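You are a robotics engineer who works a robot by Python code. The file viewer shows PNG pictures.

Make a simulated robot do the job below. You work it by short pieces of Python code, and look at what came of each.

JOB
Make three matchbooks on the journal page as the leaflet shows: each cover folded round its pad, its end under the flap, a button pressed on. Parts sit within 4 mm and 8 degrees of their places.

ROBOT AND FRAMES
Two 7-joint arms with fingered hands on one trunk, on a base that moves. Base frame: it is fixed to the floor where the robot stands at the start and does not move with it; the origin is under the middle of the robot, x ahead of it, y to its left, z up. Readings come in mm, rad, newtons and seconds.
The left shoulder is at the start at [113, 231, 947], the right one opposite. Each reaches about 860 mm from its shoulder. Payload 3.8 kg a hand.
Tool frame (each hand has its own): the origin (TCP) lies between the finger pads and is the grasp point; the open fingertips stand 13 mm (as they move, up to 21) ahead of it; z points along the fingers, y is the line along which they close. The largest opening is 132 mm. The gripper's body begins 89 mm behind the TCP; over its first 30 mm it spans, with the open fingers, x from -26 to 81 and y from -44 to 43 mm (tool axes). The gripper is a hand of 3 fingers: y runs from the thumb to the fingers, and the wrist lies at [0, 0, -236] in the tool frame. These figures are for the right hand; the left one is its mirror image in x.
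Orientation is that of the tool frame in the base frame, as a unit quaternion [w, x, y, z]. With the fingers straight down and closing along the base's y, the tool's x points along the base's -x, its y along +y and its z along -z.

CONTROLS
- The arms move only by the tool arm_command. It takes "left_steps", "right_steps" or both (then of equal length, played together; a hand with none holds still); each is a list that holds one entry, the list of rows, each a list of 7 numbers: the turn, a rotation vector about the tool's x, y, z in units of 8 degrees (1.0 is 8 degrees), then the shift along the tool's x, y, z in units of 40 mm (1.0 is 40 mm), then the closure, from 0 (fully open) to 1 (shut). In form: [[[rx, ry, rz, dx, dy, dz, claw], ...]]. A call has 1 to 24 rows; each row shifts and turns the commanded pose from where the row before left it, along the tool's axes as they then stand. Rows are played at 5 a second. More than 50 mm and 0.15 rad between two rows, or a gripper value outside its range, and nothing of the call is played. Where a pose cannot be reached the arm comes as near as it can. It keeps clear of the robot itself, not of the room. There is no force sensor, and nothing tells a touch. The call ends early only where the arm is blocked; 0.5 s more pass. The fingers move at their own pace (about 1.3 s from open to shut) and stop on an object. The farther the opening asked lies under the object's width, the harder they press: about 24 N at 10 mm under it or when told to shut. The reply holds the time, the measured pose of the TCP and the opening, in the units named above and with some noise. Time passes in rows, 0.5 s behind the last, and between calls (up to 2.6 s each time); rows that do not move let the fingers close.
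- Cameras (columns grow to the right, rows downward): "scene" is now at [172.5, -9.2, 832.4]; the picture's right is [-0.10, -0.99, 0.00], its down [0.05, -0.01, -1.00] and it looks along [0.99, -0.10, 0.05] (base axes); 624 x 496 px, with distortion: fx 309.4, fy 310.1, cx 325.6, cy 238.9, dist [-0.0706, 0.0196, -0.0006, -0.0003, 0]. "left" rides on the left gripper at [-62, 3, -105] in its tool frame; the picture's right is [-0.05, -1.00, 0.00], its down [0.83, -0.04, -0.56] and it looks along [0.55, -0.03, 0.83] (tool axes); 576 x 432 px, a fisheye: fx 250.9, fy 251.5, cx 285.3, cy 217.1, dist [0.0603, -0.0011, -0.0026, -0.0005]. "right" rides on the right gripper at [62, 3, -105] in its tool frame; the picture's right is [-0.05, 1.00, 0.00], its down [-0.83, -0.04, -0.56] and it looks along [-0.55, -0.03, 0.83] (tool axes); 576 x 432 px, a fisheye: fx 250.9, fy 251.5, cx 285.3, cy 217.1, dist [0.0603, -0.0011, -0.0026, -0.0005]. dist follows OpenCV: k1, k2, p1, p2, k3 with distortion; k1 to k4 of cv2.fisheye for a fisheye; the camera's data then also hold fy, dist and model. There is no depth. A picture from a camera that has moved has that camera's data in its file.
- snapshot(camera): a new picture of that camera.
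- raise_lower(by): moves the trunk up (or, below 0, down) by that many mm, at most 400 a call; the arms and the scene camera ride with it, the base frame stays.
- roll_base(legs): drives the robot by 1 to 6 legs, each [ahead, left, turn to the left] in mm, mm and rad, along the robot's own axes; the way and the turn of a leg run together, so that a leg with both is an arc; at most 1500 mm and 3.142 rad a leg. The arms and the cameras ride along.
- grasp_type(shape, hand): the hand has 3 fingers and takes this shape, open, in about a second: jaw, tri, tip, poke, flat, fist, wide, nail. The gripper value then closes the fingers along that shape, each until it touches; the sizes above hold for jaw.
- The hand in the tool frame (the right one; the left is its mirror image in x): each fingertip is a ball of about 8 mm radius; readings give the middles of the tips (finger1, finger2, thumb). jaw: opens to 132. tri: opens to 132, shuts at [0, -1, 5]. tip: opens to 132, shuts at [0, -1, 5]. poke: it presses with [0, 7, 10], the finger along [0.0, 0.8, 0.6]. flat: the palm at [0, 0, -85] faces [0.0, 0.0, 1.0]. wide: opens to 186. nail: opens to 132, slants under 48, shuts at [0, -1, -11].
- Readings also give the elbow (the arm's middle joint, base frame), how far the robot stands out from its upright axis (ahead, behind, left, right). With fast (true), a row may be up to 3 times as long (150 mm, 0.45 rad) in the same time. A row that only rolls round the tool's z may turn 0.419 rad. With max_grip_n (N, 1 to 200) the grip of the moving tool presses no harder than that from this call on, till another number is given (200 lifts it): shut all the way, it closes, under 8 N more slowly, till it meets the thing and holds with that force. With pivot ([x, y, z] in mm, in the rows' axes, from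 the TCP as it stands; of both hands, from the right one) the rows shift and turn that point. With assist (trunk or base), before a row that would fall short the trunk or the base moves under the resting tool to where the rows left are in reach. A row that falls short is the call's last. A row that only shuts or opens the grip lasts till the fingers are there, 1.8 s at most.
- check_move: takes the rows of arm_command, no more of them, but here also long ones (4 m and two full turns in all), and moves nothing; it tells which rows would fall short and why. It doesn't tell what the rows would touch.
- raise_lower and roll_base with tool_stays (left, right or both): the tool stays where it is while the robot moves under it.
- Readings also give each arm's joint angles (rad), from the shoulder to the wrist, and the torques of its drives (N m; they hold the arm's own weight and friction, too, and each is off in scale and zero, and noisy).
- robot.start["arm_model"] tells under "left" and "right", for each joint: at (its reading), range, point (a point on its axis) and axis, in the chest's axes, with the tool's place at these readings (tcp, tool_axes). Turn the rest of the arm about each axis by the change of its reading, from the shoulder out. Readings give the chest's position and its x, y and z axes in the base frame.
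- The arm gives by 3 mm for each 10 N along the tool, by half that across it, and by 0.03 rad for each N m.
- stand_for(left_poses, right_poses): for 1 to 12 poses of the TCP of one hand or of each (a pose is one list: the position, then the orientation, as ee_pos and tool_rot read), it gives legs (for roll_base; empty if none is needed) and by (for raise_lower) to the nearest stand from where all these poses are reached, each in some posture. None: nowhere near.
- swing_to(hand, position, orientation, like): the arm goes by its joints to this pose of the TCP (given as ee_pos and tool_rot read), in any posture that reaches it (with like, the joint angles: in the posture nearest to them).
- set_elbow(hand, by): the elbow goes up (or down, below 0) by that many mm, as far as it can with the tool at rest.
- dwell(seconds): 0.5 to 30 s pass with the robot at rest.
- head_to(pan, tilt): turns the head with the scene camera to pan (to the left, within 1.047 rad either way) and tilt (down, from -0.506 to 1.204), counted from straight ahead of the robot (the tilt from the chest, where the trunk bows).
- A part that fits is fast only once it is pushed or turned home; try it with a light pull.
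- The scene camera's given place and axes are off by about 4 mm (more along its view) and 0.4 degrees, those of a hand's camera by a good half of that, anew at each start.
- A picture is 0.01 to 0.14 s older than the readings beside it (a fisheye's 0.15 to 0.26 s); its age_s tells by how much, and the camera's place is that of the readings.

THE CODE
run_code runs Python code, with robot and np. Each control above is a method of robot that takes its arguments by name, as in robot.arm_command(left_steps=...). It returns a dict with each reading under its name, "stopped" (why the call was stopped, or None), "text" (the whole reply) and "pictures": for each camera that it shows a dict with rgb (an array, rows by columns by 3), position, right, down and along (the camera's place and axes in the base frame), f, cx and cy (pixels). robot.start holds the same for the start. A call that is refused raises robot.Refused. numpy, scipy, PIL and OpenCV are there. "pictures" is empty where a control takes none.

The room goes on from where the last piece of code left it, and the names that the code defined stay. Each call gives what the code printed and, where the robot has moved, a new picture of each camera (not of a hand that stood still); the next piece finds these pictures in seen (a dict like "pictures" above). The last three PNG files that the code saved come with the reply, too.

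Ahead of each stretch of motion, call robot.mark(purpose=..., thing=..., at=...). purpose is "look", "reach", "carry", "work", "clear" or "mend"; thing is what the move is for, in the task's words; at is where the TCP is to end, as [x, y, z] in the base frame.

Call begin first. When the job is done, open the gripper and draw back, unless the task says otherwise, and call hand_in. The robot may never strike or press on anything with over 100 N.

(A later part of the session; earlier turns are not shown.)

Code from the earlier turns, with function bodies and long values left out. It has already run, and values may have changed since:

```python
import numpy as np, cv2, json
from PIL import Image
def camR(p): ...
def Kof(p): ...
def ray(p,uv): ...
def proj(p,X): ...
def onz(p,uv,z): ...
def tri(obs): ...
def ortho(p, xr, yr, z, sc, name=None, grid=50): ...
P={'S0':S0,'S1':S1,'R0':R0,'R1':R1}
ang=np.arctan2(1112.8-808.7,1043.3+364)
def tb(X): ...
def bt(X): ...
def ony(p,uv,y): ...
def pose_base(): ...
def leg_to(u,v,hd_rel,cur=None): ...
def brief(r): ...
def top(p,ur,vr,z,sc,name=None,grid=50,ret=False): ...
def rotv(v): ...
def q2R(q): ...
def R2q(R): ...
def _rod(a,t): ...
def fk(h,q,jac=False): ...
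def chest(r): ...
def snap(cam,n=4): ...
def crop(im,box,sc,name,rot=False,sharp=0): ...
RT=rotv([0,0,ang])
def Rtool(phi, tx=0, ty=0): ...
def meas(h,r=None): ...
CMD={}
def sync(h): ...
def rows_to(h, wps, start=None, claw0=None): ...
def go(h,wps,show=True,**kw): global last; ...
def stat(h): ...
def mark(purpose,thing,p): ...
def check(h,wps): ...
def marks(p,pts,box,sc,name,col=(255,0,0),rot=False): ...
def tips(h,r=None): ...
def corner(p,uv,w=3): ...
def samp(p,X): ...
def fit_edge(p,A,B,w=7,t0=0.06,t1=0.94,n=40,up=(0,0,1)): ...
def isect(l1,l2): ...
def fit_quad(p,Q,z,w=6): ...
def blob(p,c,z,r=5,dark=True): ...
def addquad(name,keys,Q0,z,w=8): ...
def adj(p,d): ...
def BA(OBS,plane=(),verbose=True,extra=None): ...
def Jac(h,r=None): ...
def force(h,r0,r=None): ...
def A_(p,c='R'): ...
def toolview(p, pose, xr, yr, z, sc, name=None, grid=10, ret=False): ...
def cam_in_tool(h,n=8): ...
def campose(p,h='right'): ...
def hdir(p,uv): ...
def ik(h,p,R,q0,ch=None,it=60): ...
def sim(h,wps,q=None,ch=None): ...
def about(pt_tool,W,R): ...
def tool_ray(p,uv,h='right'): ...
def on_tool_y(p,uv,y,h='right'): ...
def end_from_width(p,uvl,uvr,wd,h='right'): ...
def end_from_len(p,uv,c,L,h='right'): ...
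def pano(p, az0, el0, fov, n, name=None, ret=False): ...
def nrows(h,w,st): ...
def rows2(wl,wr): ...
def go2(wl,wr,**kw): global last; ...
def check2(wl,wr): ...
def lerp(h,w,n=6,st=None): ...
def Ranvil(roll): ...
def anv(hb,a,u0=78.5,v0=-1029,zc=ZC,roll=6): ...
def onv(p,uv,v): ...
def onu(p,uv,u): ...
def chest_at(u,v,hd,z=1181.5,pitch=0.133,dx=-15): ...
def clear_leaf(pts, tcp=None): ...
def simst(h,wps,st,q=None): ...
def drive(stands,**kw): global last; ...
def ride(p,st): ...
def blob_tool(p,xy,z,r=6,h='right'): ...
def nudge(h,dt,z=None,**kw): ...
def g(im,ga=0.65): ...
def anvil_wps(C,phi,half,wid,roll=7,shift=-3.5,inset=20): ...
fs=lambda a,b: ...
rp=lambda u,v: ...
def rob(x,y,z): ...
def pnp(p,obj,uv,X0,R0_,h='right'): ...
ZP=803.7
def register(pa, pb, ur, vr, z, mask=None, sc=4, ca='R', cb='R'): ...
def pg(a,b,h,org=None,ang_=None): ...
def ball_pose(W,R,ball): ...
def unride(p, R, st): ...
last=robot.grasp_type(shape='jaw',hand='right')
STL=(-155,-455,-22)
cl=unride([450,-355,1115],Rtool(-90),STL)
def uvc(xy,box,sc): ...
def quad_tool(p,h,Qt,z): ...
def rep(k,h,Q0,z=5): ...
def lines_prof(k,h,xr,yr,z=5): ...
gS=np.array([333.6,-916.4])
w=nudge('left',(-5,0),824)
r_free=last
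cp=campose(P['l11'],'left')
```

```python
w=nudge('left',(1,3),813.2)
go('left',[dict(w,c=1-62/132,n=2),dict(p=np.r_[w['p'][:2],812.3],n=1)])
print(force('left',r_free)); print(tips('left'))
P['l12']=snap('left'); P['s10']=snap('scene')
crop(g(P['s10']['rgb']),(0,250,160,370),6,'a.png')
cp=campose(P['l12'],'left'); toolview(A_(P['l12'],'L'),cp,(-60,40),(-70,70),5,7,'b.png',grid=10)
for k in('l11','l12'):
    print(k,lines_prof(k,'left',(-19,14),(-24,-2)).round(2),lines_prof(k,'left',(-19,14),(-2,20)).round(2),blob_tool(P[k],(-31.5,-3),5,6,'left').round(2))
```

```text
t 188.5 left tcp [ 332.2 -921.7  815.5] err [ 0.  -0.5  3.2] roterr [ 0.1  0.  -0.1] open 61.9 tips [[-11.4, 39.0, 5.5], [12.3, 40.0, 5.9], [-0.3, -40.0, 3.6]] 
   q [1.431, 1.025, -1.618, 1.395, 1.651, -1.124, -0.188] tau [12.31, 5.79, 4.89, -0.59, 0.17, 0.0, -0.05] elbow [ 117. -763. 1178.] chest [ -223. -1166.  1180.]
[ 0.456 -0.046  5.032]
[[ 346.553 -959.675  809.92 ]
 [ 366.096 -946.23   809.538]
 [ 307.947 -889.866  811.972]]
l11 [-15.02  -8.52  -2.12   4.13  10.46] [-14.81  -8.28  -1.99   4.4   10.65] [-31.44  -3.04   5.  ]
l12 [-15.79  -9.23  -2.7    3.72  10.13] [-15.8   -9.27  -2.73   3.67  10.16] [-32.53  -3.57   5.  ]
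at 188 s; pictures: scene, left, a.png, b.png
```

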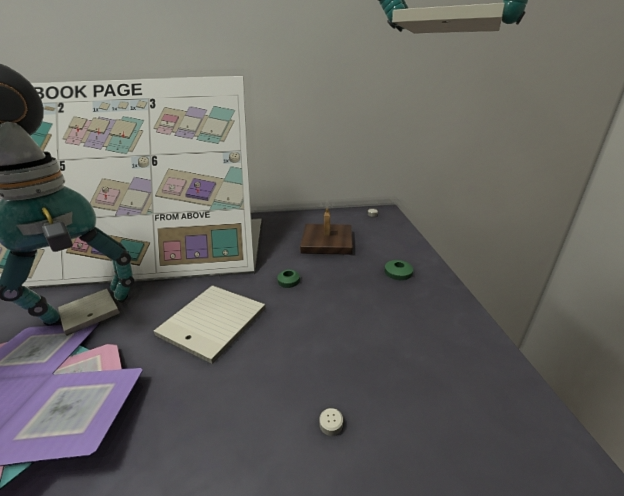

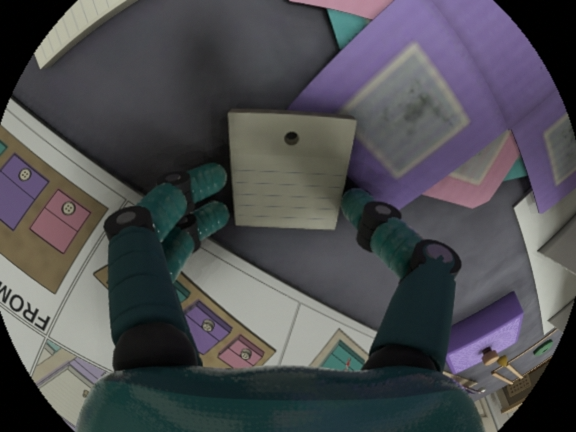

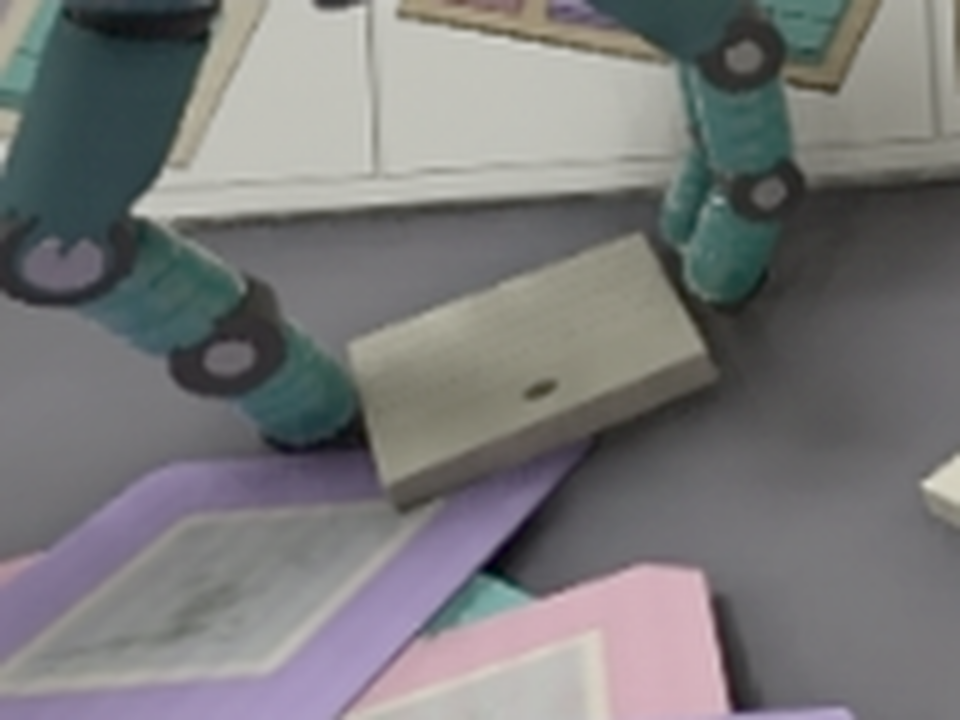

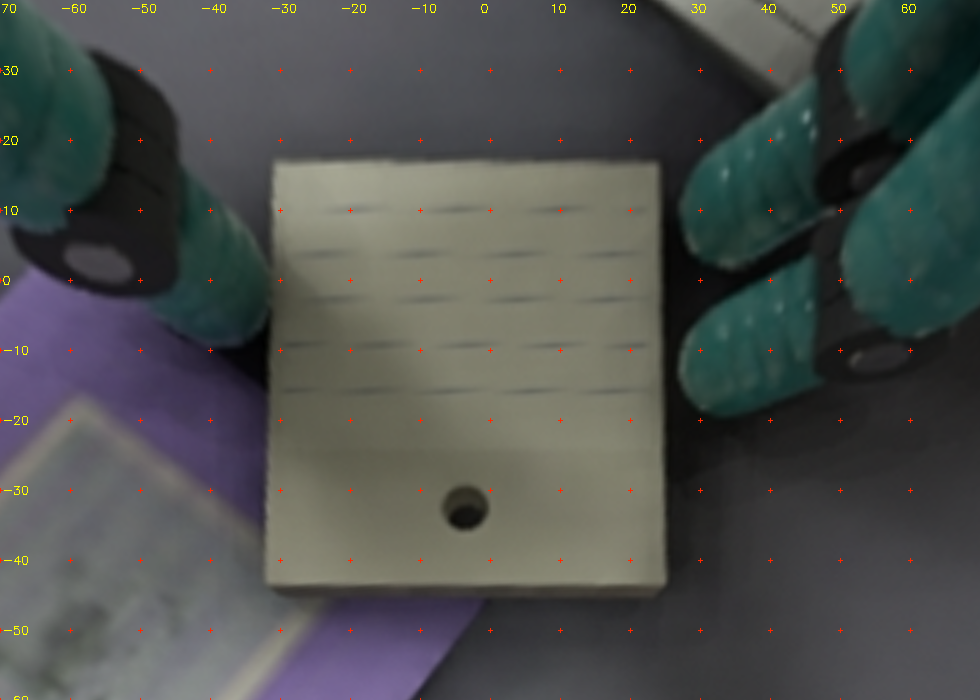

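```python
go('left',[dict(c=1-46/132,n=1),dict(n=1)],max_grip_n=8)
P['l13']=snap('left',3)
go('left',[nudge('left',(0,0),819,n=1),nudge('left',(0,0),828,n=1),nudge('left',(0,0),840,n=1)])
P['l14']=snap('left'); P['s11']=snap('scene')
crop(g(P['s11']['rgb']),(0,230,160,350),6,'a.png')
im=[toolview(A_(P[k],'L'),campose(P[k],'left'),(-60,40),(-50,50),5,6,grid=10,ret=True) for k in('l13','l14')]
Image.fromarray(g(np.hstack(im))).save('b.png')
for k in('l12','l13','l14'):
    print(k,lines_prof(k,'left',(-19,14),(-24,-2)).round(2),lines_prof(k,'left',(-19,14),(-2,20)).round(2),blob_tool(P[k],(-32,-3),5,6,'left').round(2))
    rep(k,'left',[(-43.3,-31),(-43.3,26),(17,25),(17,-30)])
```

```text
t 189.6 left tcp [ 332.6 -922.   815. ] err [ 0.3 -0.8  2.7] roterr [-0.2 -0.2 -0.2] open 53.5 tips [[-12.3, 34.6, 5.2], [11.9, 35.2, 4.9], [0.4, -36.1, 3.7]] 
   q [1.429, 1.026, -1.616, 1.398, 1.649, -1.117, -0.188] tau [12.78, 6.09, 5.76, -0.31, 0.06, -0.13, -0.08] elbow [ 112. -760. 1180.] chest [ -223. -1165.  1180.]
t 190.6 left tcp [ 332.  -921.   841.4] err [-0.2  0.2  1.4] roterr [-0.   0.1  0.1] open 53.7 tips [[-12.3, 34.6, 5.2], [11.9, 35.2, 4.9], [0.4, -36.1, 3.7]] 
   q [1.464, 1.061, -1.597, 1.436, 1.663, -1.168, -0.18] tau [14.87, 6.33, 7.07, -0.98, 0.15, -0.1, -0.11] elbow [ 112. -754. 1190.] chest [ -223. -1165.  1180.]
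l12 [-15.79  -9.23  -2.7    3.72  10.13] [-15.8   -9.27  -2.73   3.67  10.16] [-32.53  -3.57   5.  ]
l12 tcp z 815.2 [[-43.5, -32.3], [-43.5, 25.0], [16.8, 24.1], [16.9, -30.8]] [57.34 60.34 54.88 60.47]
l13 [-15.7   -9.16  -2.67   3.73  10.13] [-15.8   -9.29  -2.79   3.61  10.  ] [-32.47  -2.97   5.  ]
l13 tcp z 815.4 [[-43.3, -31.8], [-43.6, 25.7], [16.6, 24.6], [17.0, -29.9]] [57.56 60.19 54.51 60.33]
l14 [-15.71  -9.17  -2.67   3.74  10.14] [-15.81  -9.29  -2.79   3.61   9.99] [-32.44  -2.6    5.  ]
l14 tcp z 840.8 [[-43.5, -31.4], [-46.2, 26.2], [16.6, 24.9], [16.9, -29.5]] [57.71 62.83 54.39 60.45]
at 191 s; pictures: scene, left, a.png, b.png
```

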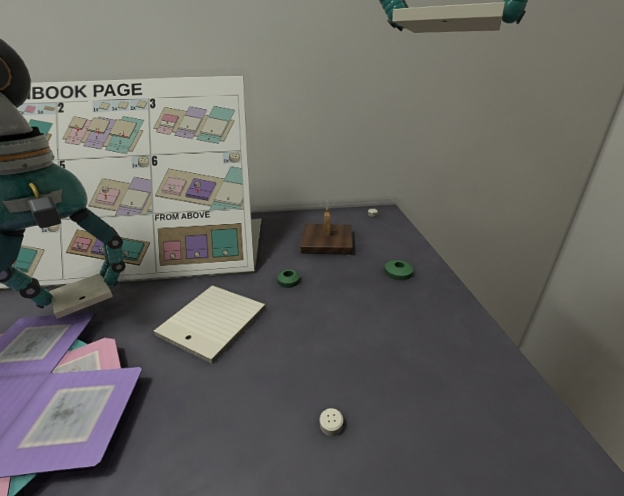

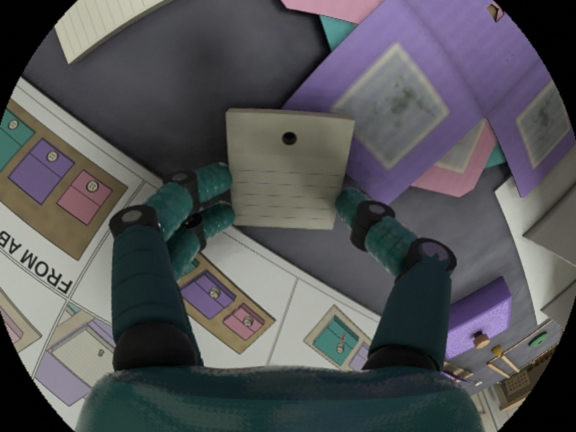

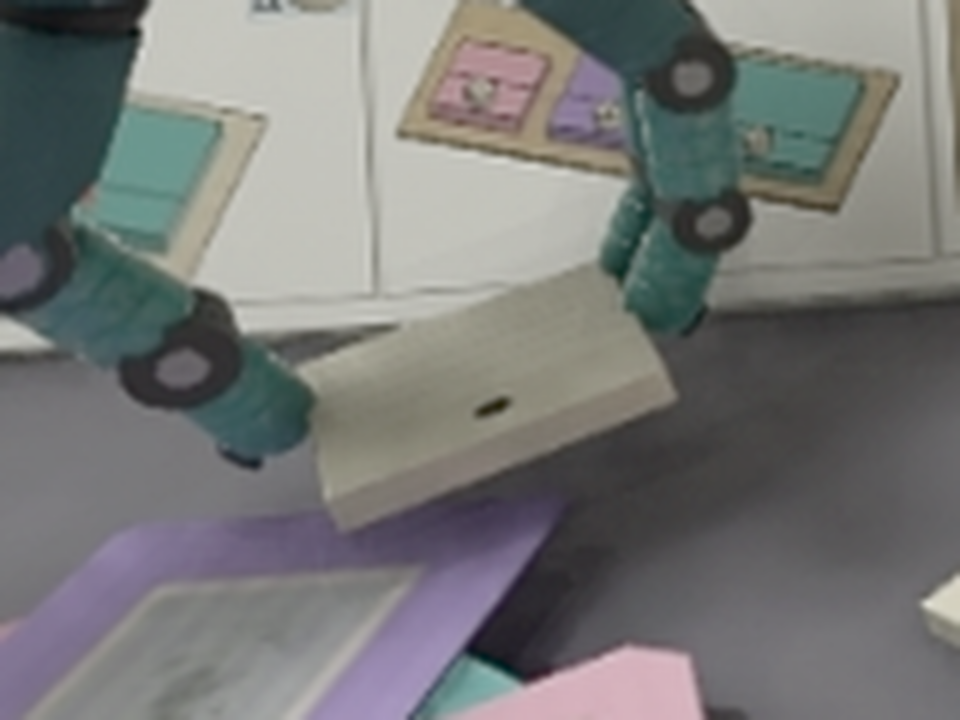

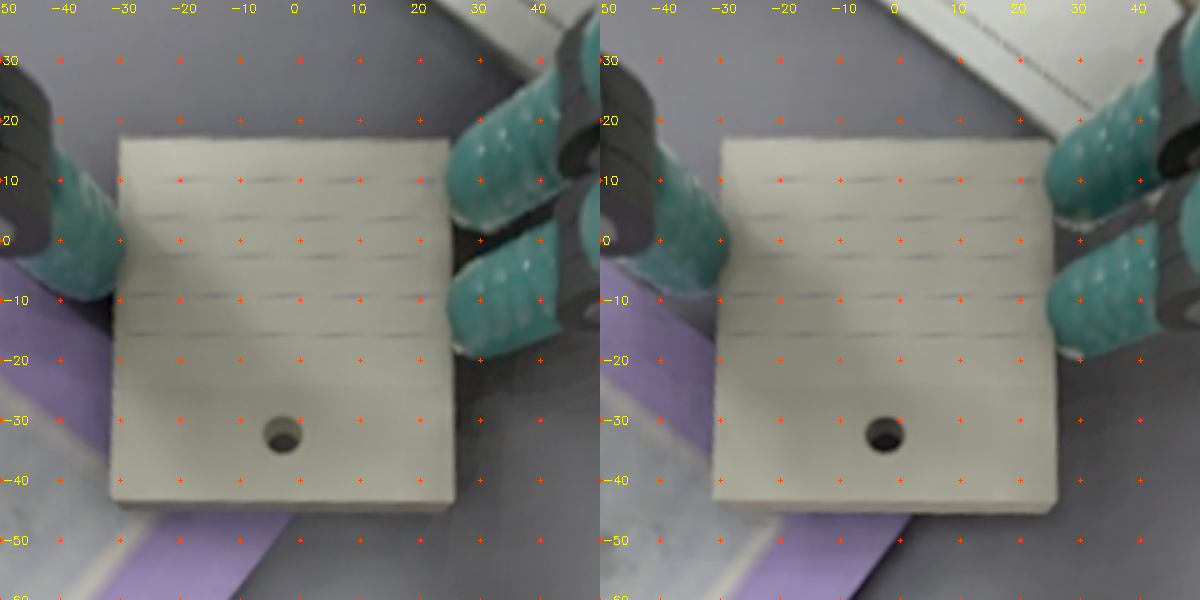

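```python
mark('carry','small pad',cl['p'])
go('left',[dict(p=np.array([333,-915,890.]),R=cl['R'],n=3)])
P['l15']=snap('left')
for k in('l14','l15'):
    print(k,lines_prof(k,'left',(-19,14),(-24,-2)).round(2),lines_prof(k,'left',(-19,14),(-2,20)).round(2),blob_tool(P[k],(-32,-3),5,6,'left').round(2))
```

```text
t 191.7 left tcp [ 333.5 -913.6  891.2] err [0.5 1.4 1.2] roterr [-0.2 -0.2  0.2] open 53.7 tips [[-12.3, 34.6, 5.2], [11.9, 35.2, 4.9], [0.4, -36.1, 3.7]] 
   q [1.532, 1.124, -1.576, 1.478, 1.707, -1.244, -0.543] tau [14.71, 5.4, 6.63, -0.96, 0.09, -0.07, 0.01] elbow [ 105. -746. 1218.] chest [ -224. -1165.  1182.]
l14 [-15.71  -9.17  -2.67   3.74  10.14] [-15.81  -9.29  -2.79   3.61   9.99] [-32.44  -2.6    5.  ]
l15 [-15.66  -9.18  -2.61   3.76  10.12] [-15.79  -9.26  -2.82   3.63   9.99] [-32.35  -2.66   5.  ]
at 192 s; pictures: scene, left
```

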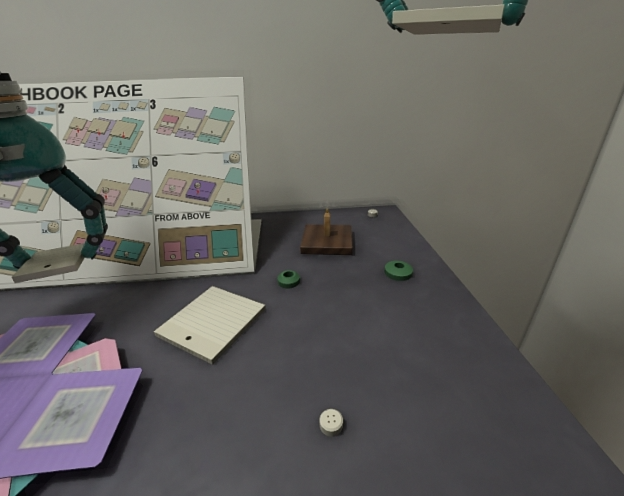

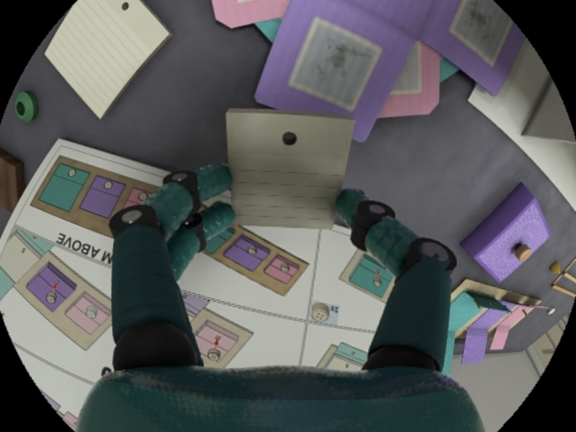

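```python
mark('carry','small pad',[450,-355,935])
go('left',[dict(p=np.r_[cl['p'][:2],935],n=2)],show=False)
drive([STL])
P['l16']=snap('left'); P['r8']=snap('right',3)
print(lines_prof('l16','left',(-19,14),(-24,-2)).round(2),blob_tool(P['l16'],(-32,-3),5,6,'left').round(2))
print(lines_prof('r8','right',(-29,26),(-32,-6)).round(2))
top(A_(P['l16'],'L'),(360,600),(-640,-260),ZP,3,'a.png',grid=20)
```

```text
t 198.9 stopped None base uv [-151.3 -457.5] hd -22.3 chest z 1181.8 out [574.0, 280.0, 531.0, 422.0]
  left tcp [ 451.7 -360.4  934.8] open 53.7 jaw q [1.578, 1.176, -1.534, 1.447, 1.751, -1.335, -0.614] elbow [ 260. -140. 1234.]
  right tcp [ 256.4 -758.  1117.8] open 68.3 jaw q [1.784, 0.846, -1.122, 1.449, 1.761, -1.815, -0.054] elbow [   7. -908. 1275.]
[-15.7   -9.14  -2.64   3.81  10.16] [-32.47  -2.64   5.  ]
[-25.56 -18.54 -11.62  -4.73   2.16   9.05  15.94  22.84]
at 199 s; pictures: scene, right, left, a.png
```

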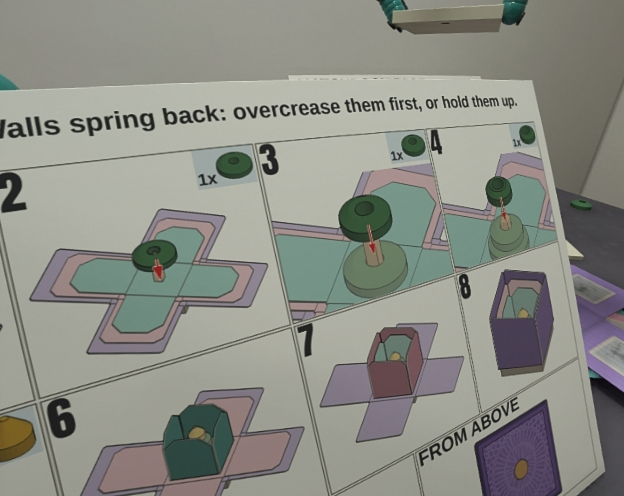

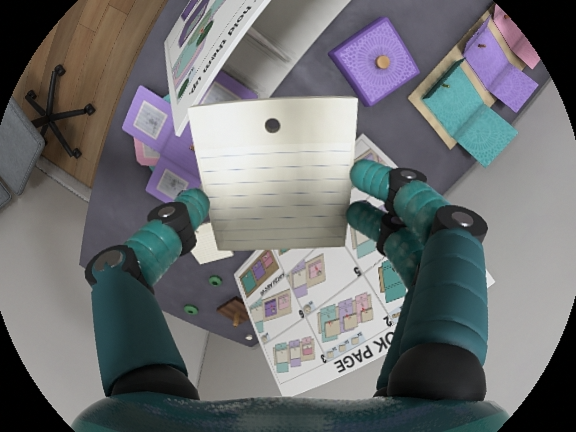

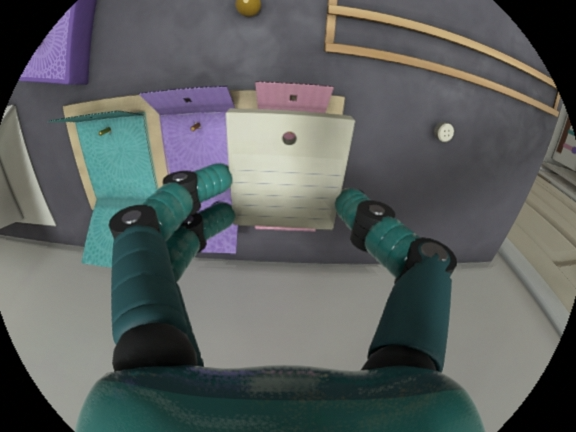

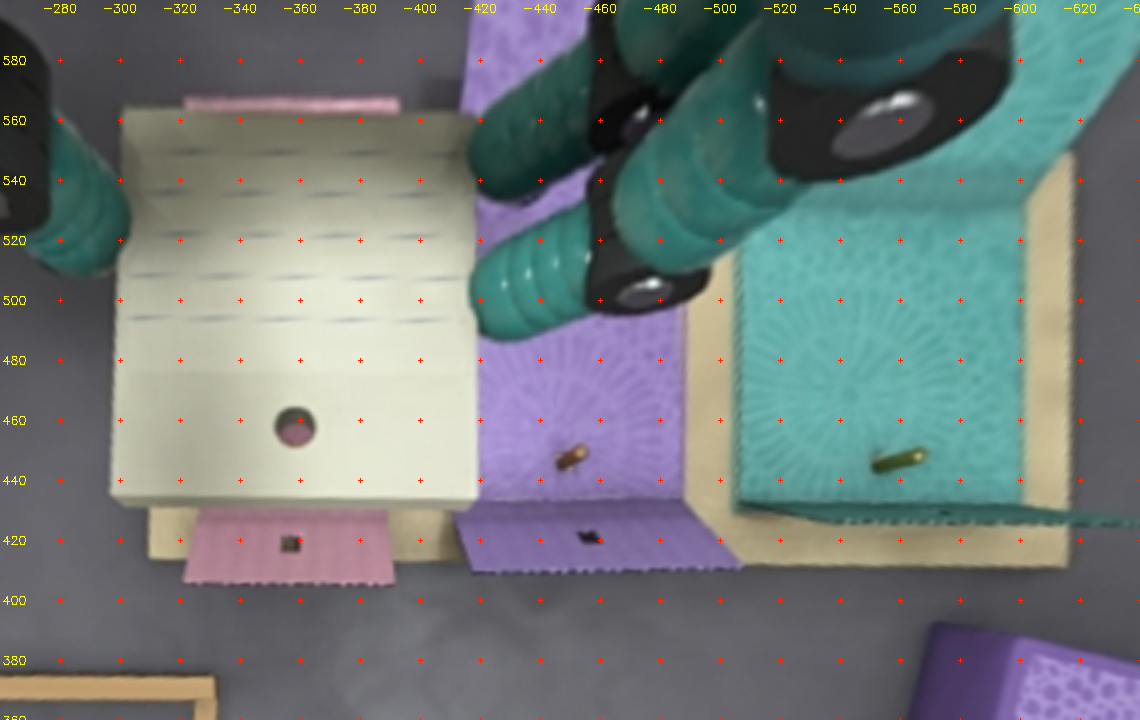

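```python
Rp=Rtool(-90.4,0,5.0)
tipP=np.array([446.5,-356,821.2])
mark('carry','small pad',about((-34.2,-2.4,8.9),[446.5,-356,806],Rp))
go('left',[dict(p=about((-51,-2.4,20),tipP,Rp),R=Rp,n=4)])
P['l17']=snap('left',5)
cp=campose(P['l17'],'left'); toolview(A_(P['l17'],'L'),cp,(-80,0),(-45,45),20,10,'a.png',grid=5)
top(A_(P['l17'],'L'),(390,560),(-500,-290),ZP,5,'b.png',grid=20)
```

```text
t 200.3 left tcp [ 495.  -358.1  845. ] err [-0.5  0.6 -0.6] roterr [0.1 0.2 0.2] open 53.7 tips [[-12.3, 34.6, 5.2], [11.9, 35.2, 4.9], [0.4, -36.1, 3.7]] 
   q [1.428, 1.038, -1.545, 1.239, 1.628, -1.157, -0.682] tau [15.31, 6.75, 6.41, -1.32, -0.11, 0.13, -0.06] elbow [ 271. -169. 1181.] chest [-172. -455. 1181.]
at 200 s; pictures: scene, left, a.png, b.png
```

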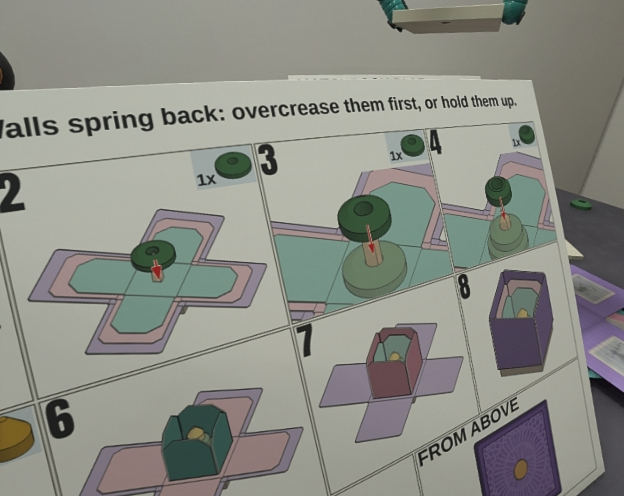

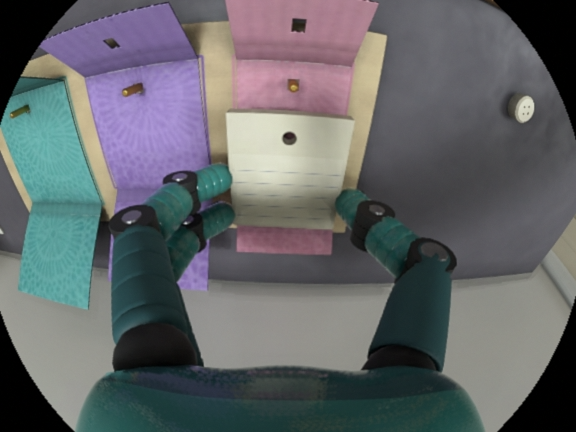

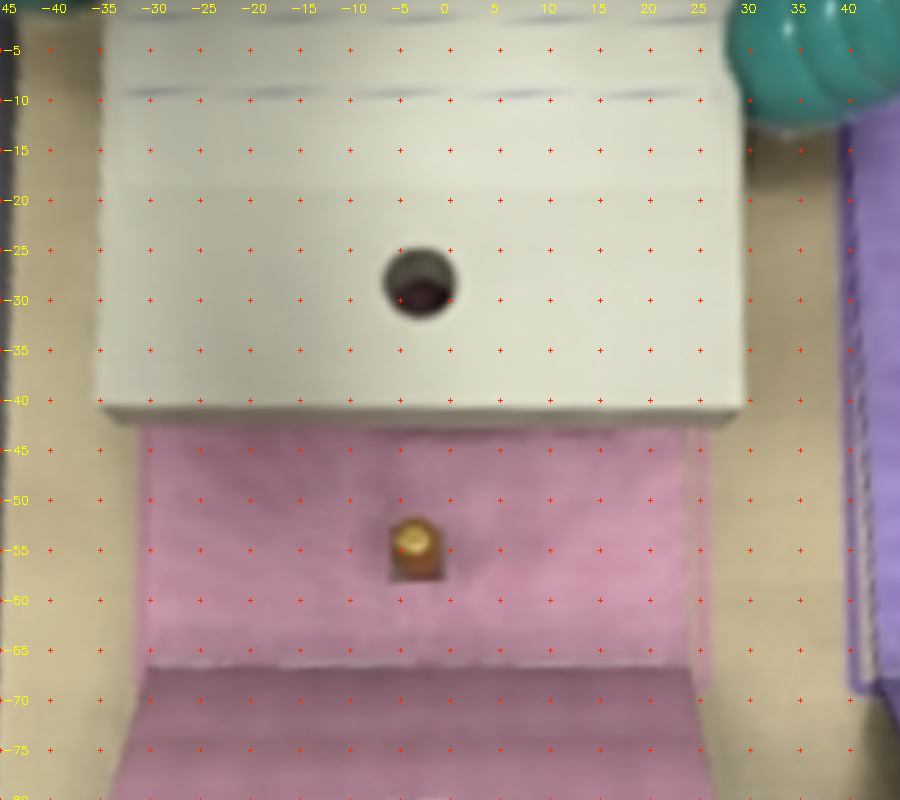

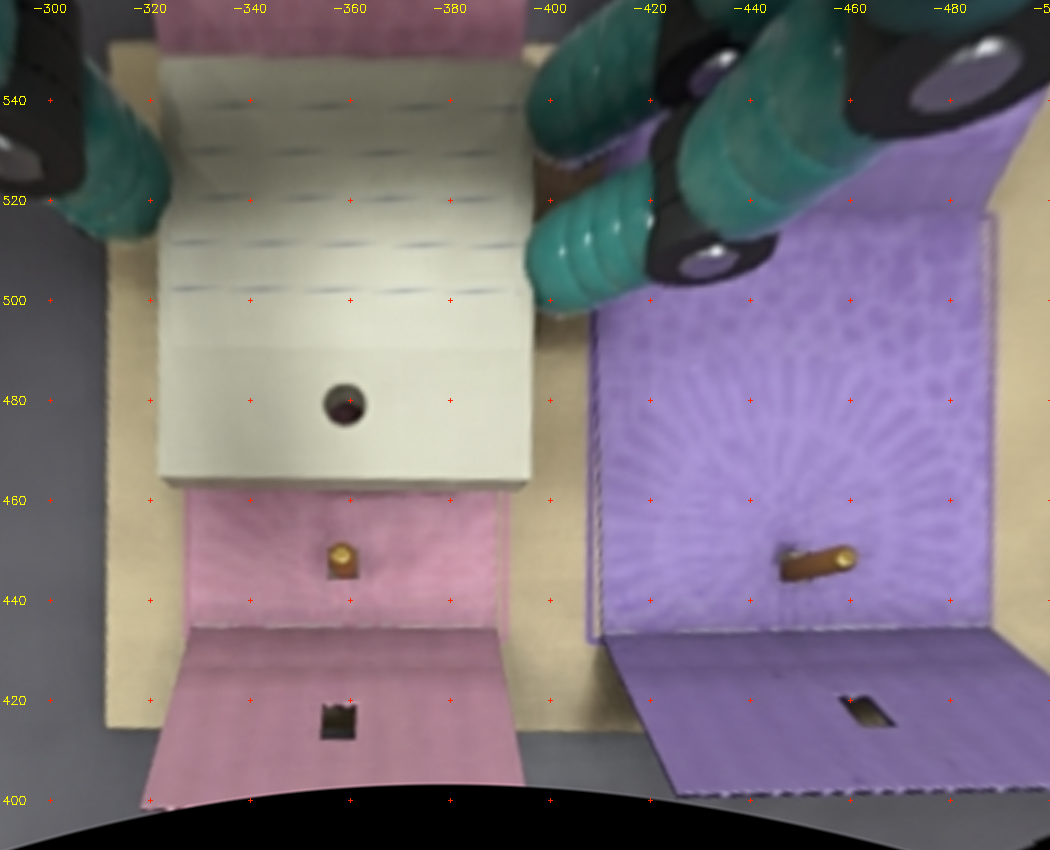

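```python
def ray_tool(p,h,uv):
    P0,R0_=campose(p,h); pc=A_(p,h[0].upper()); return R0_.T@(tb(pc['position'])-P0), R0_.T@(RT.T@ray(pc,np.array(uv,float)))
def tool_on_level(p,h,uv,zw):
    # point in the tool frame where the pixel's ray meets the level zw (table frame), by the picture's own pose
    P0,R0_=campose(p,h); X=tb(onz(A_(p,h[0].upper()),np.array(uv,float),zw)); return R0_.T@(X-P0)
p,R=CMD['left']
go('left',[dict(p=p+R@np.array([-19.6,-1.2,7.8]),n=3)])
P['l18']=snap('left',6)
cp=campose(P['l18'],'left'); im=toolview(A_(P['l18'],'L'),cp,(-45,-20),(-15,10),11.5,32,grid=5,ret=True); Image.fromarray(g(im,0.5)).save('a.png')
for k in('l17','l18'): top(A_(P[k],'L'),(395,490),(-480,-310),821.2,6,('b' if k=='l17' else 'c')+'.png',grid=10)
```

```text
t 201.2 left tcp [ 476.4 -360.1  836.3] err [-0.3 -2.7  0.2] roterr [0.1 0.  0.2] open 53.7 tips [[-12.3, 34.6, 5.2], [11.9, 35.2, 4.9], [0.4, -36.1, 3.7]] 
   q [1.429, 1.07, -1.587, 1.339, 1.609, -1.115, -0.609] tau [14.4, 6.1, 6.68, -1.28, 0.04, -0.01, -0.09] elbow [ 269. -155. 1187.] chest [-172. -454. 1182.]
at 201 s; pictures: scene, left, a.png, b.png, c.png
```

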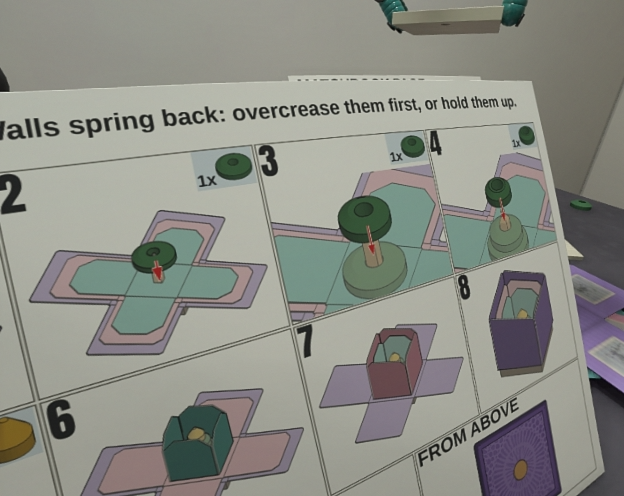

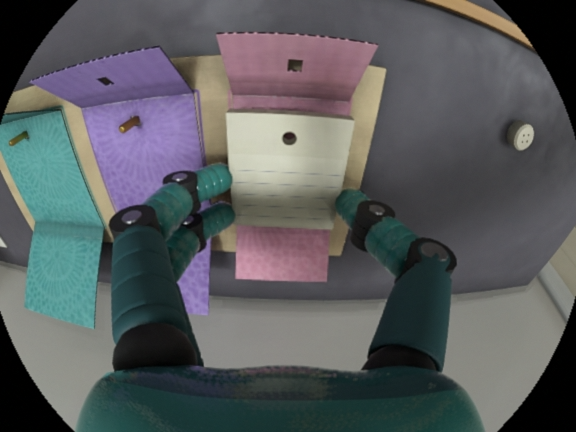

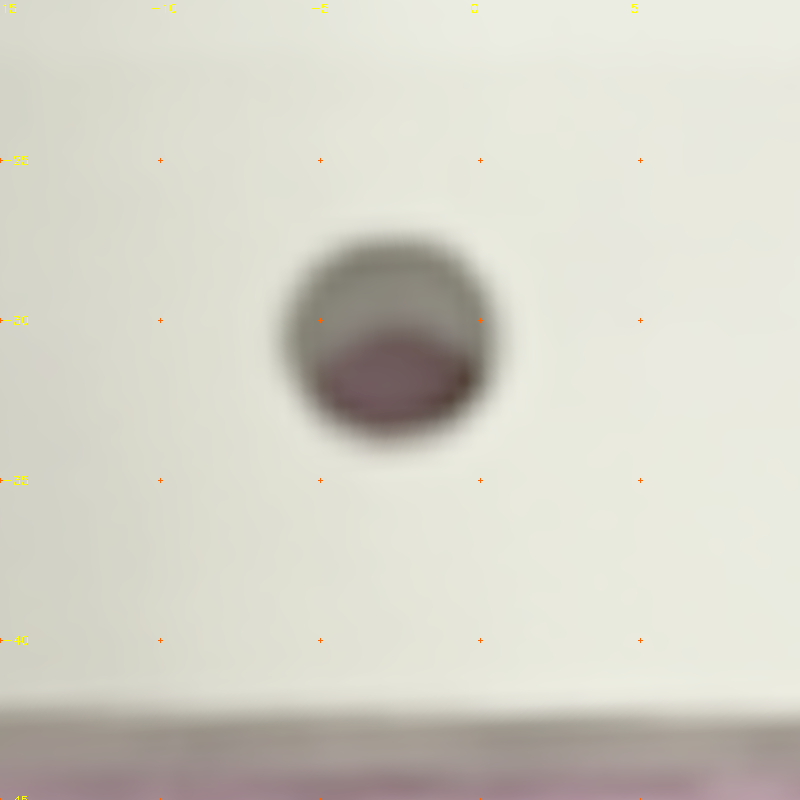

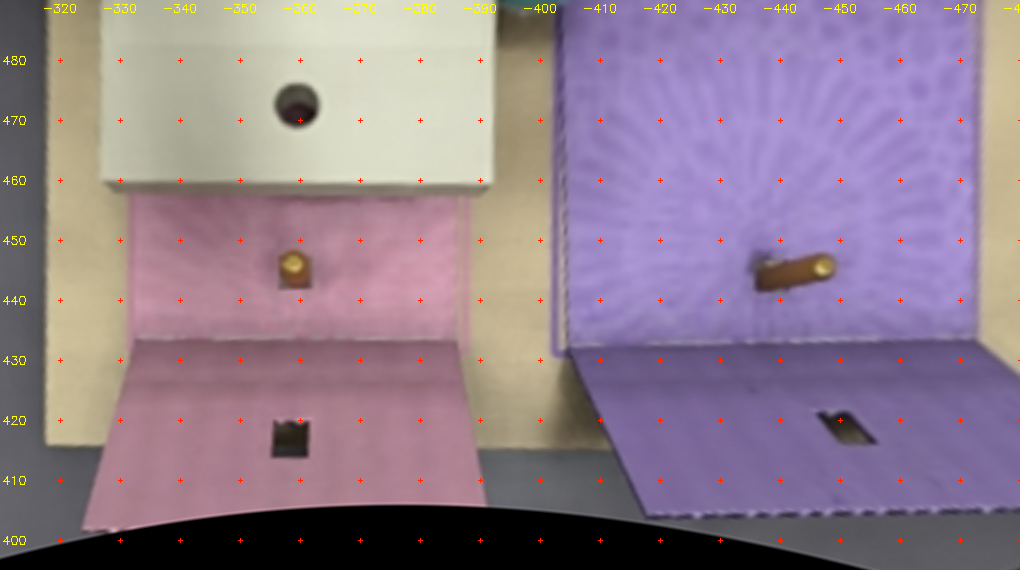

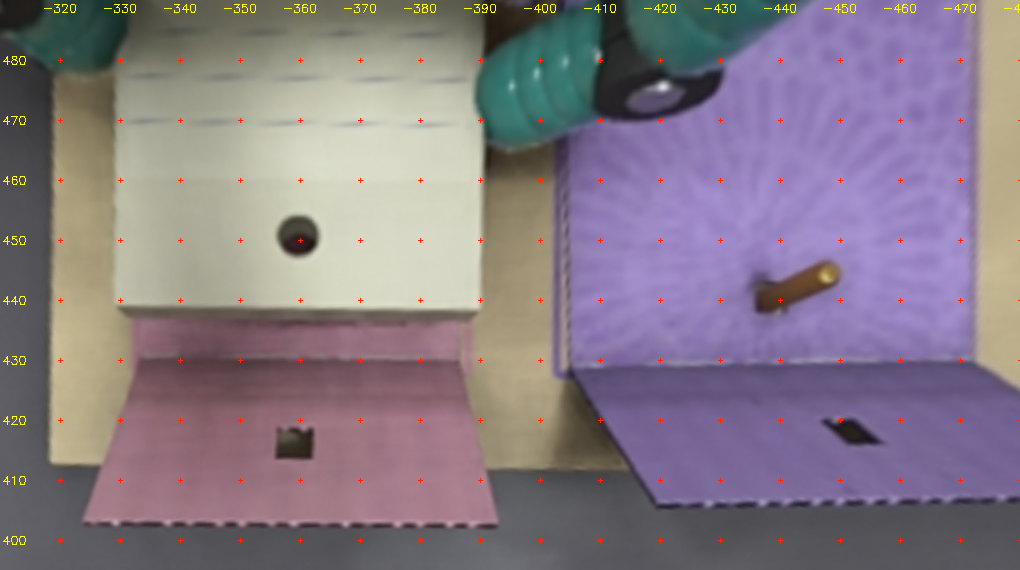

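```python
P['l18']=snap('left',12)
ims=[toolview(A_(P[k],'L'),campose(P[k],'left'),(-38,-24),(-10,4),11.5,32,grid=0,ret=True) for k in('l16','l17','l18')]
I=np.hstack(ims).astype(float); I=np.clip(I*2.0,0,255).astype(np.uint8); Image.fromarray(I).save('a.png')
np.set_printoptions(linewidth=200)
print(P['l18']['rgb'][133:146,283:297,0]);print(P['l18']['rgb'][133:146,283:297,2])
cp=campose(P['l18'],'left'); print(cp[0],CMD['left'][0])
```

```text
[[199 154  97  66  55  52  51  51  60  79 113 156 194 204]
 [151  86  43  35  41  45  47  48  46  46  60 104 163 201]
 [ 99  41  34  42  46  48  50  51  50  48  46  68 126 188]
 [ 78  37  38  43  46  48  50  50  50  50  48  57  98 162]
 [ 77  53  48  45  45  46  48  48  49  51  56  62  85 139]
 [ 80  69  67  57  50  47  48  50  56  63  68  69  79 127]
 [ 83  74  78  72  66  62  62  64  70  73  74  71  81 130]
 [ 89  73  79  80  78  76  74  76  76  76  74  73  93 148]
 [112  77  75  78  79  78  76  75  75  73  72  82 118 171]
 [155  98  74  74  75  75  73  72  71  69  75 104 153 191]
 [195 139  99  79  72  70  68  67  70  82 107 144 186 201]
 [212 192 159 127 107  99  96  97 108 136 167 191 202 201]
 [215 212 204 194 185 180 176 177 182 189 198 203 204 200]]
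[[180 137  81  50  39  35  34  34  43  62  95 138 174 183]
 [134  70  28  21  26  29  31  31  30  30  44  87 145 181]
 [ 83  26  19  27  31  33  35  35  35  33  31  52 108 169]
 [ 62  22  24  28  31  33  35  35  35  35  33  42  82 144]
 [ 62  38  32  29  30  32  33  34  34  36  41  47  69 121]
 [ 65  54  52  42  34  32  33  35  42  48  53  54  63 109]
 [ 67  60  63  58  51  47  47  50  54  59  60  56  65 112]
 [ 74  58  64  65  64  61  60  61  62  62  60  57  76 130]
 [ 95  62  60  63  64  64  62  61  60  59  57  65 100 151]
 [138  81  59  59  61  61  60  58  56  55  60  87 134 170]
 [176 122  82  64  57  55  54  52  55  66  90 126 166 180]
 [193 173 141 110  90  83  80  81  91 119 149 171 181 180]
 [195 192 185 175 166 162 158 159 163 170 178 183 182 178]]
[ 479.491 -362.715  837.247] [ 476.708 -357.411  836.09 ]
at 201 s; pictures: a.png
```

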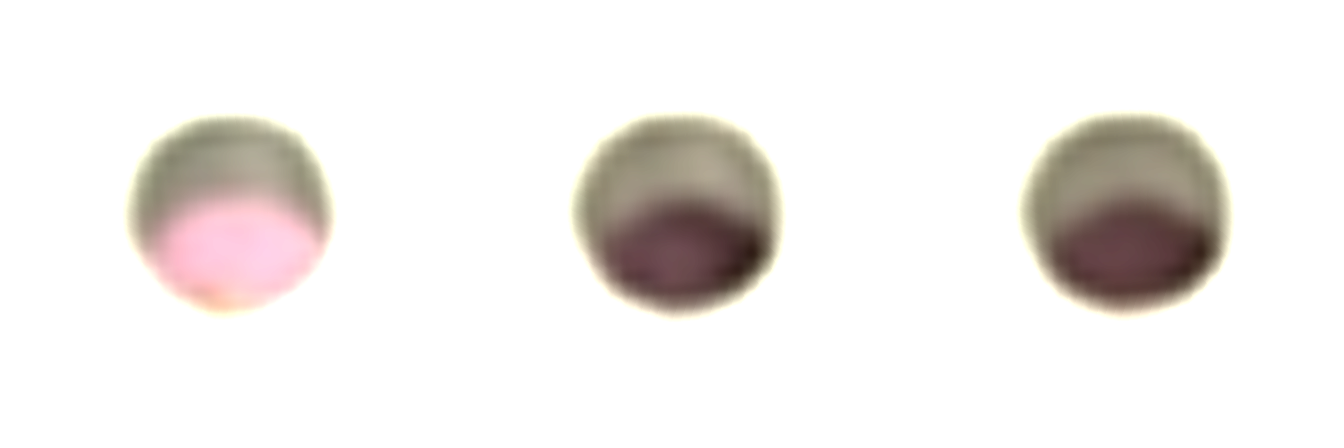

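```python
p,R=CMD['left']; r_free=last
go('left',[dict(p=p+[-1.3,0,-2.0],n=1)])
P['l19']=snap('left',8)
ims=[toolview(A_(P[k],'L'),campose(P[k],'left'),(-38,-24),(-10,4),11.5,32,grid=0,ret=True) for k in('l18','l19')]
I=np.hstack(ims).astype(float); I=np.clip(I*2.0,0,255).astype(np.uint8); Image.fromarray(I).save('a.png')
def feat(k,h,pts):
    pc=A_(P[k],h[0].upper()); P0,R0_=campose(P[k],h); out=[]
    for c,z,r in pts: out.append(R0_.T@(blob(pc,c,z,r)-P0))
    return np.array(out)
ims=[toolview(A_(P[k],'L'),campose(P[k],'left'),(-80,-20),(-45,105),12,7,grid=10,ret=True) for k in('l18','l19')]
Image.fromarray(np.vstack(ims)).save('b.png')
for k in('l17','l18','l19'):
    z=12 if k!='l17' else 20
    print(k,blob_tool(P[k],(-63.5,-3.5) if k!='l17' else (-83,-3.8),z-2.5,7,'left').round(2))
```

```text
t 201.8 left tcp [ 475.6 -358.2  833.8] err [ 0.2 -0.8 -0.3] roterr [0.1 0.  0.2] open 53.7 tips [[-12.3, 34.6, 5.2], [11.9, 35.2, 4.9], [0.4, -36.1, 3.7]] 
   q [1.426, 1.07, -1.587, 1.344, 1.606, -1.112, -0.606] tau [14.54, 6.82, 6.32, -0.62, -0.08, 0.13, -0.03] elbow [ 269. -158. 1183.] chest [-172. -454. 1182.]
l17 [-83.32  -3.99  17.5 ]
l18 [-64.68  -3.12   9.5 ]
l19 [-62.34  -3.52   9.5 ]
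at 202 s; pictures: scene, a.png, b.png
```

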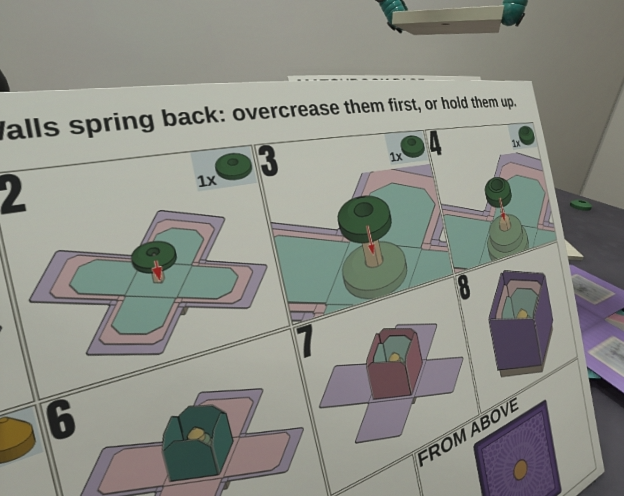

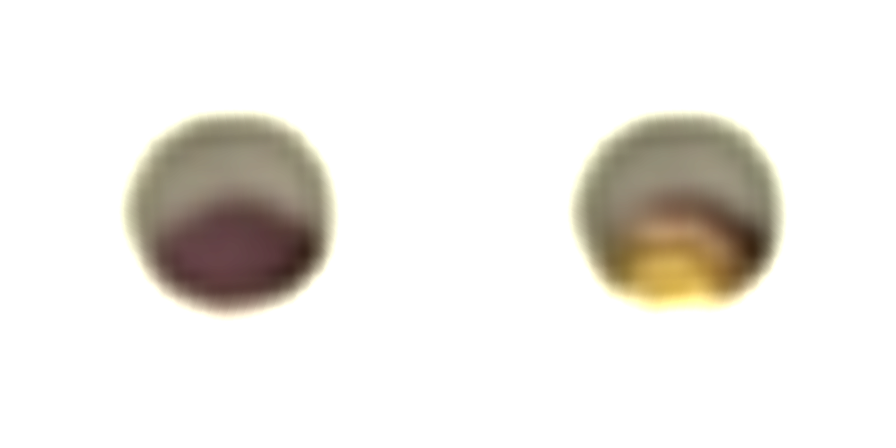

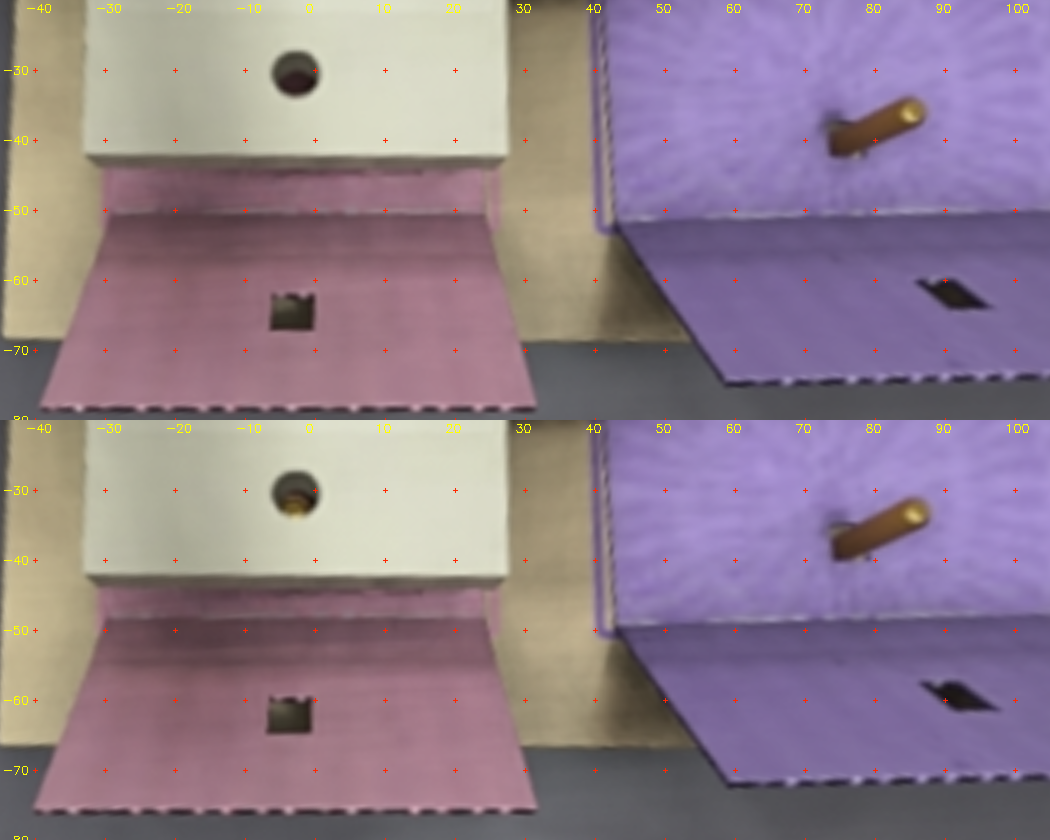

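```python
p,R=CMD['left']; r_free=last
go('left',[dict(p=p+[0,0.3,-3.0],n=1),dict(p=np.r_[p[0],p[1]+0.3,819.6],n=3)])
print(force('left',r_free))
P['l20']=snap('left',4)
im=toolview(A_(P['l20'],'L'),campose(P['l20'],'left'),(-75,45),(-60,70),12,7,'a.png',grid=10)
print(lines_prof('l20','left',(-19,14),(-24,-2)).round(2))
```

```text
t 202.9 left tcp [ 475.  -358.2  821.5] err [-0.4 -1.1  1.9] roterr [-0.1  0.1  0.2] open 53.7 tips [[-12.3, 34.6, 5.2], [11.9, 35.2, 4.9], [0.4, -36.1, 3.7]] 
   q [1.401, 1.052, -1.587, 1.323, 1.597, -1.091, -0.611] tau [13.67, 6.41, 5.95, -1.2, 0.13, 0.1, -0.1] elbow [ 268. -160. 1178.] chest [-172. -454. 1182.]
[0.181 0.026 1.325]
[-15.66  -9.12  -2.6    3.76  10.14]
at 203 s; pictures: scene, left, a.png
```

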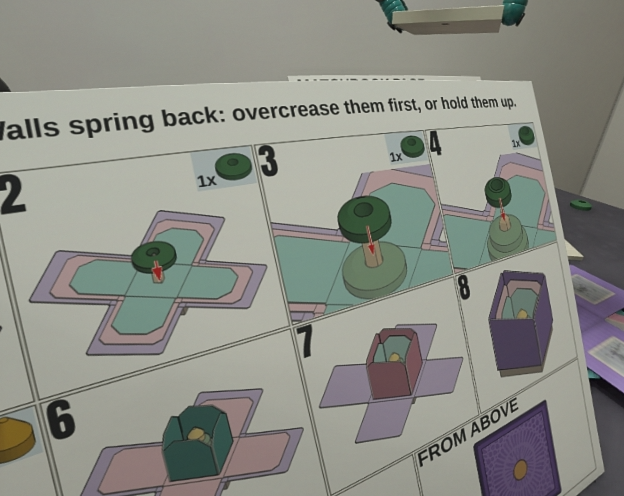

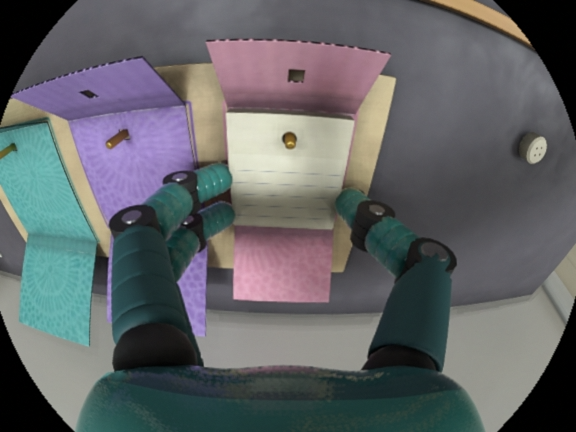

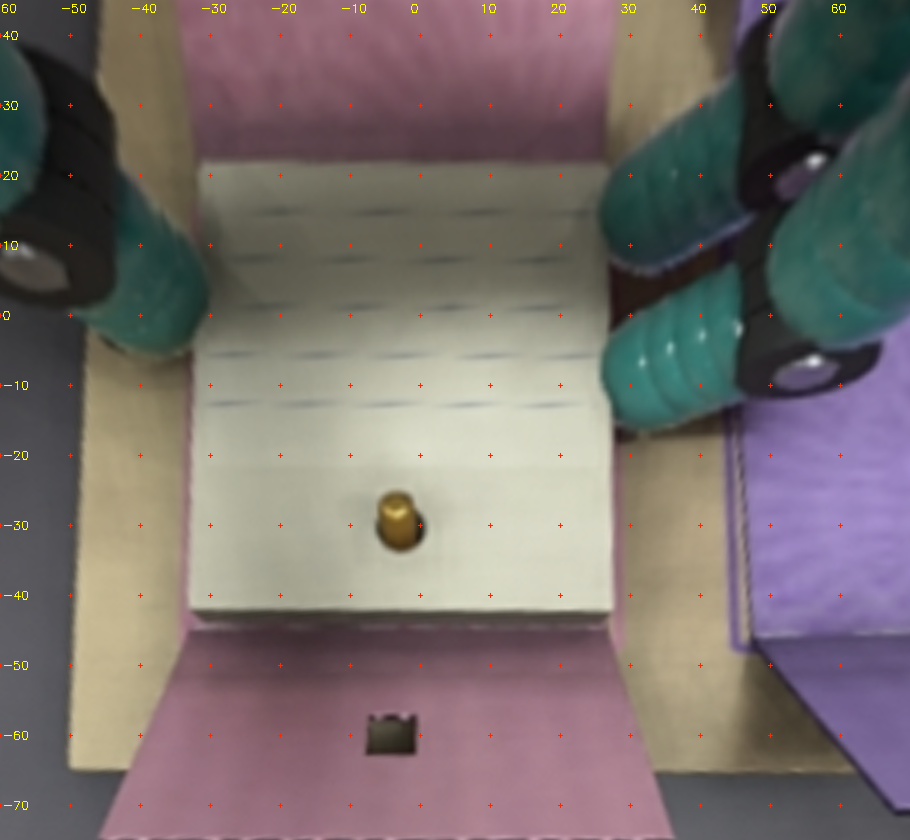

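```python
p,R=CMD['left']
go('left',[dict(p=p+[0,0,-1.8],n=1),dict(c=1-66/132,n=1)],show=False)
ST2=(-225,-1200,0)
cl=unride([292,-1092,1115],Rtool(-123),ST2); print(cl['p'].round())
mark('clear','small pad',cl['p'])
go('left',[dict(p=p+[0,0,25],n=2),dict(p=p+[-5,0,75],n=2)],show=False)
P['l21']=snap('left',4)
top(A_(P['l21'],'L'),(390,560),(-520,-290),ZP+8,4,'a.png',grid=20)
b=pose_base(); st0=(*tb(b[:2]),np.degrees(b[2]-ang))
wl=lerp('left',cl,3); simst('left',wl,st0); print(check('left',wl))
```

```text
[ 368. -553. 1115.]
[ 436. -422.  968.] q [ 1.67  1.1  -1.52  1.53  1.71 -1.36 -0.75] e 0.0 elbow [ 272. -166. 1250.] wrist [ 423. -420. 1204.] sh [ -36. -250. 1197.] leaf 230
[ 402. -488. 1042.] q [ 1.8   0.99 -1.45  1.48  1.81 -1.52 -0.96] e 0.2 elbow [ 275. -212. 1280.] wrist [ 395. -486. 1278.] sh [ -36. -250. 1200.] leaf 214
[ 368. -553. 1115.] q [ 1.94  0.81 -1.39  1.32  1.89 -1.68 -1.22] e 0.0 elbow [ 267. -275. 1310.] wrist [ 368. -553. 1351.] sh [ -37. -251. 1203.] leaf 223
every row is in reach
left fingertips at the last pose, as now bent (base frame): [[1249.0, -122.0, 1110.0], [1267.0, -138.0, 1110.0], [1314.0, -70.0, 1111.0]]
at 206 s; pictures: scene, left, a.png
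```

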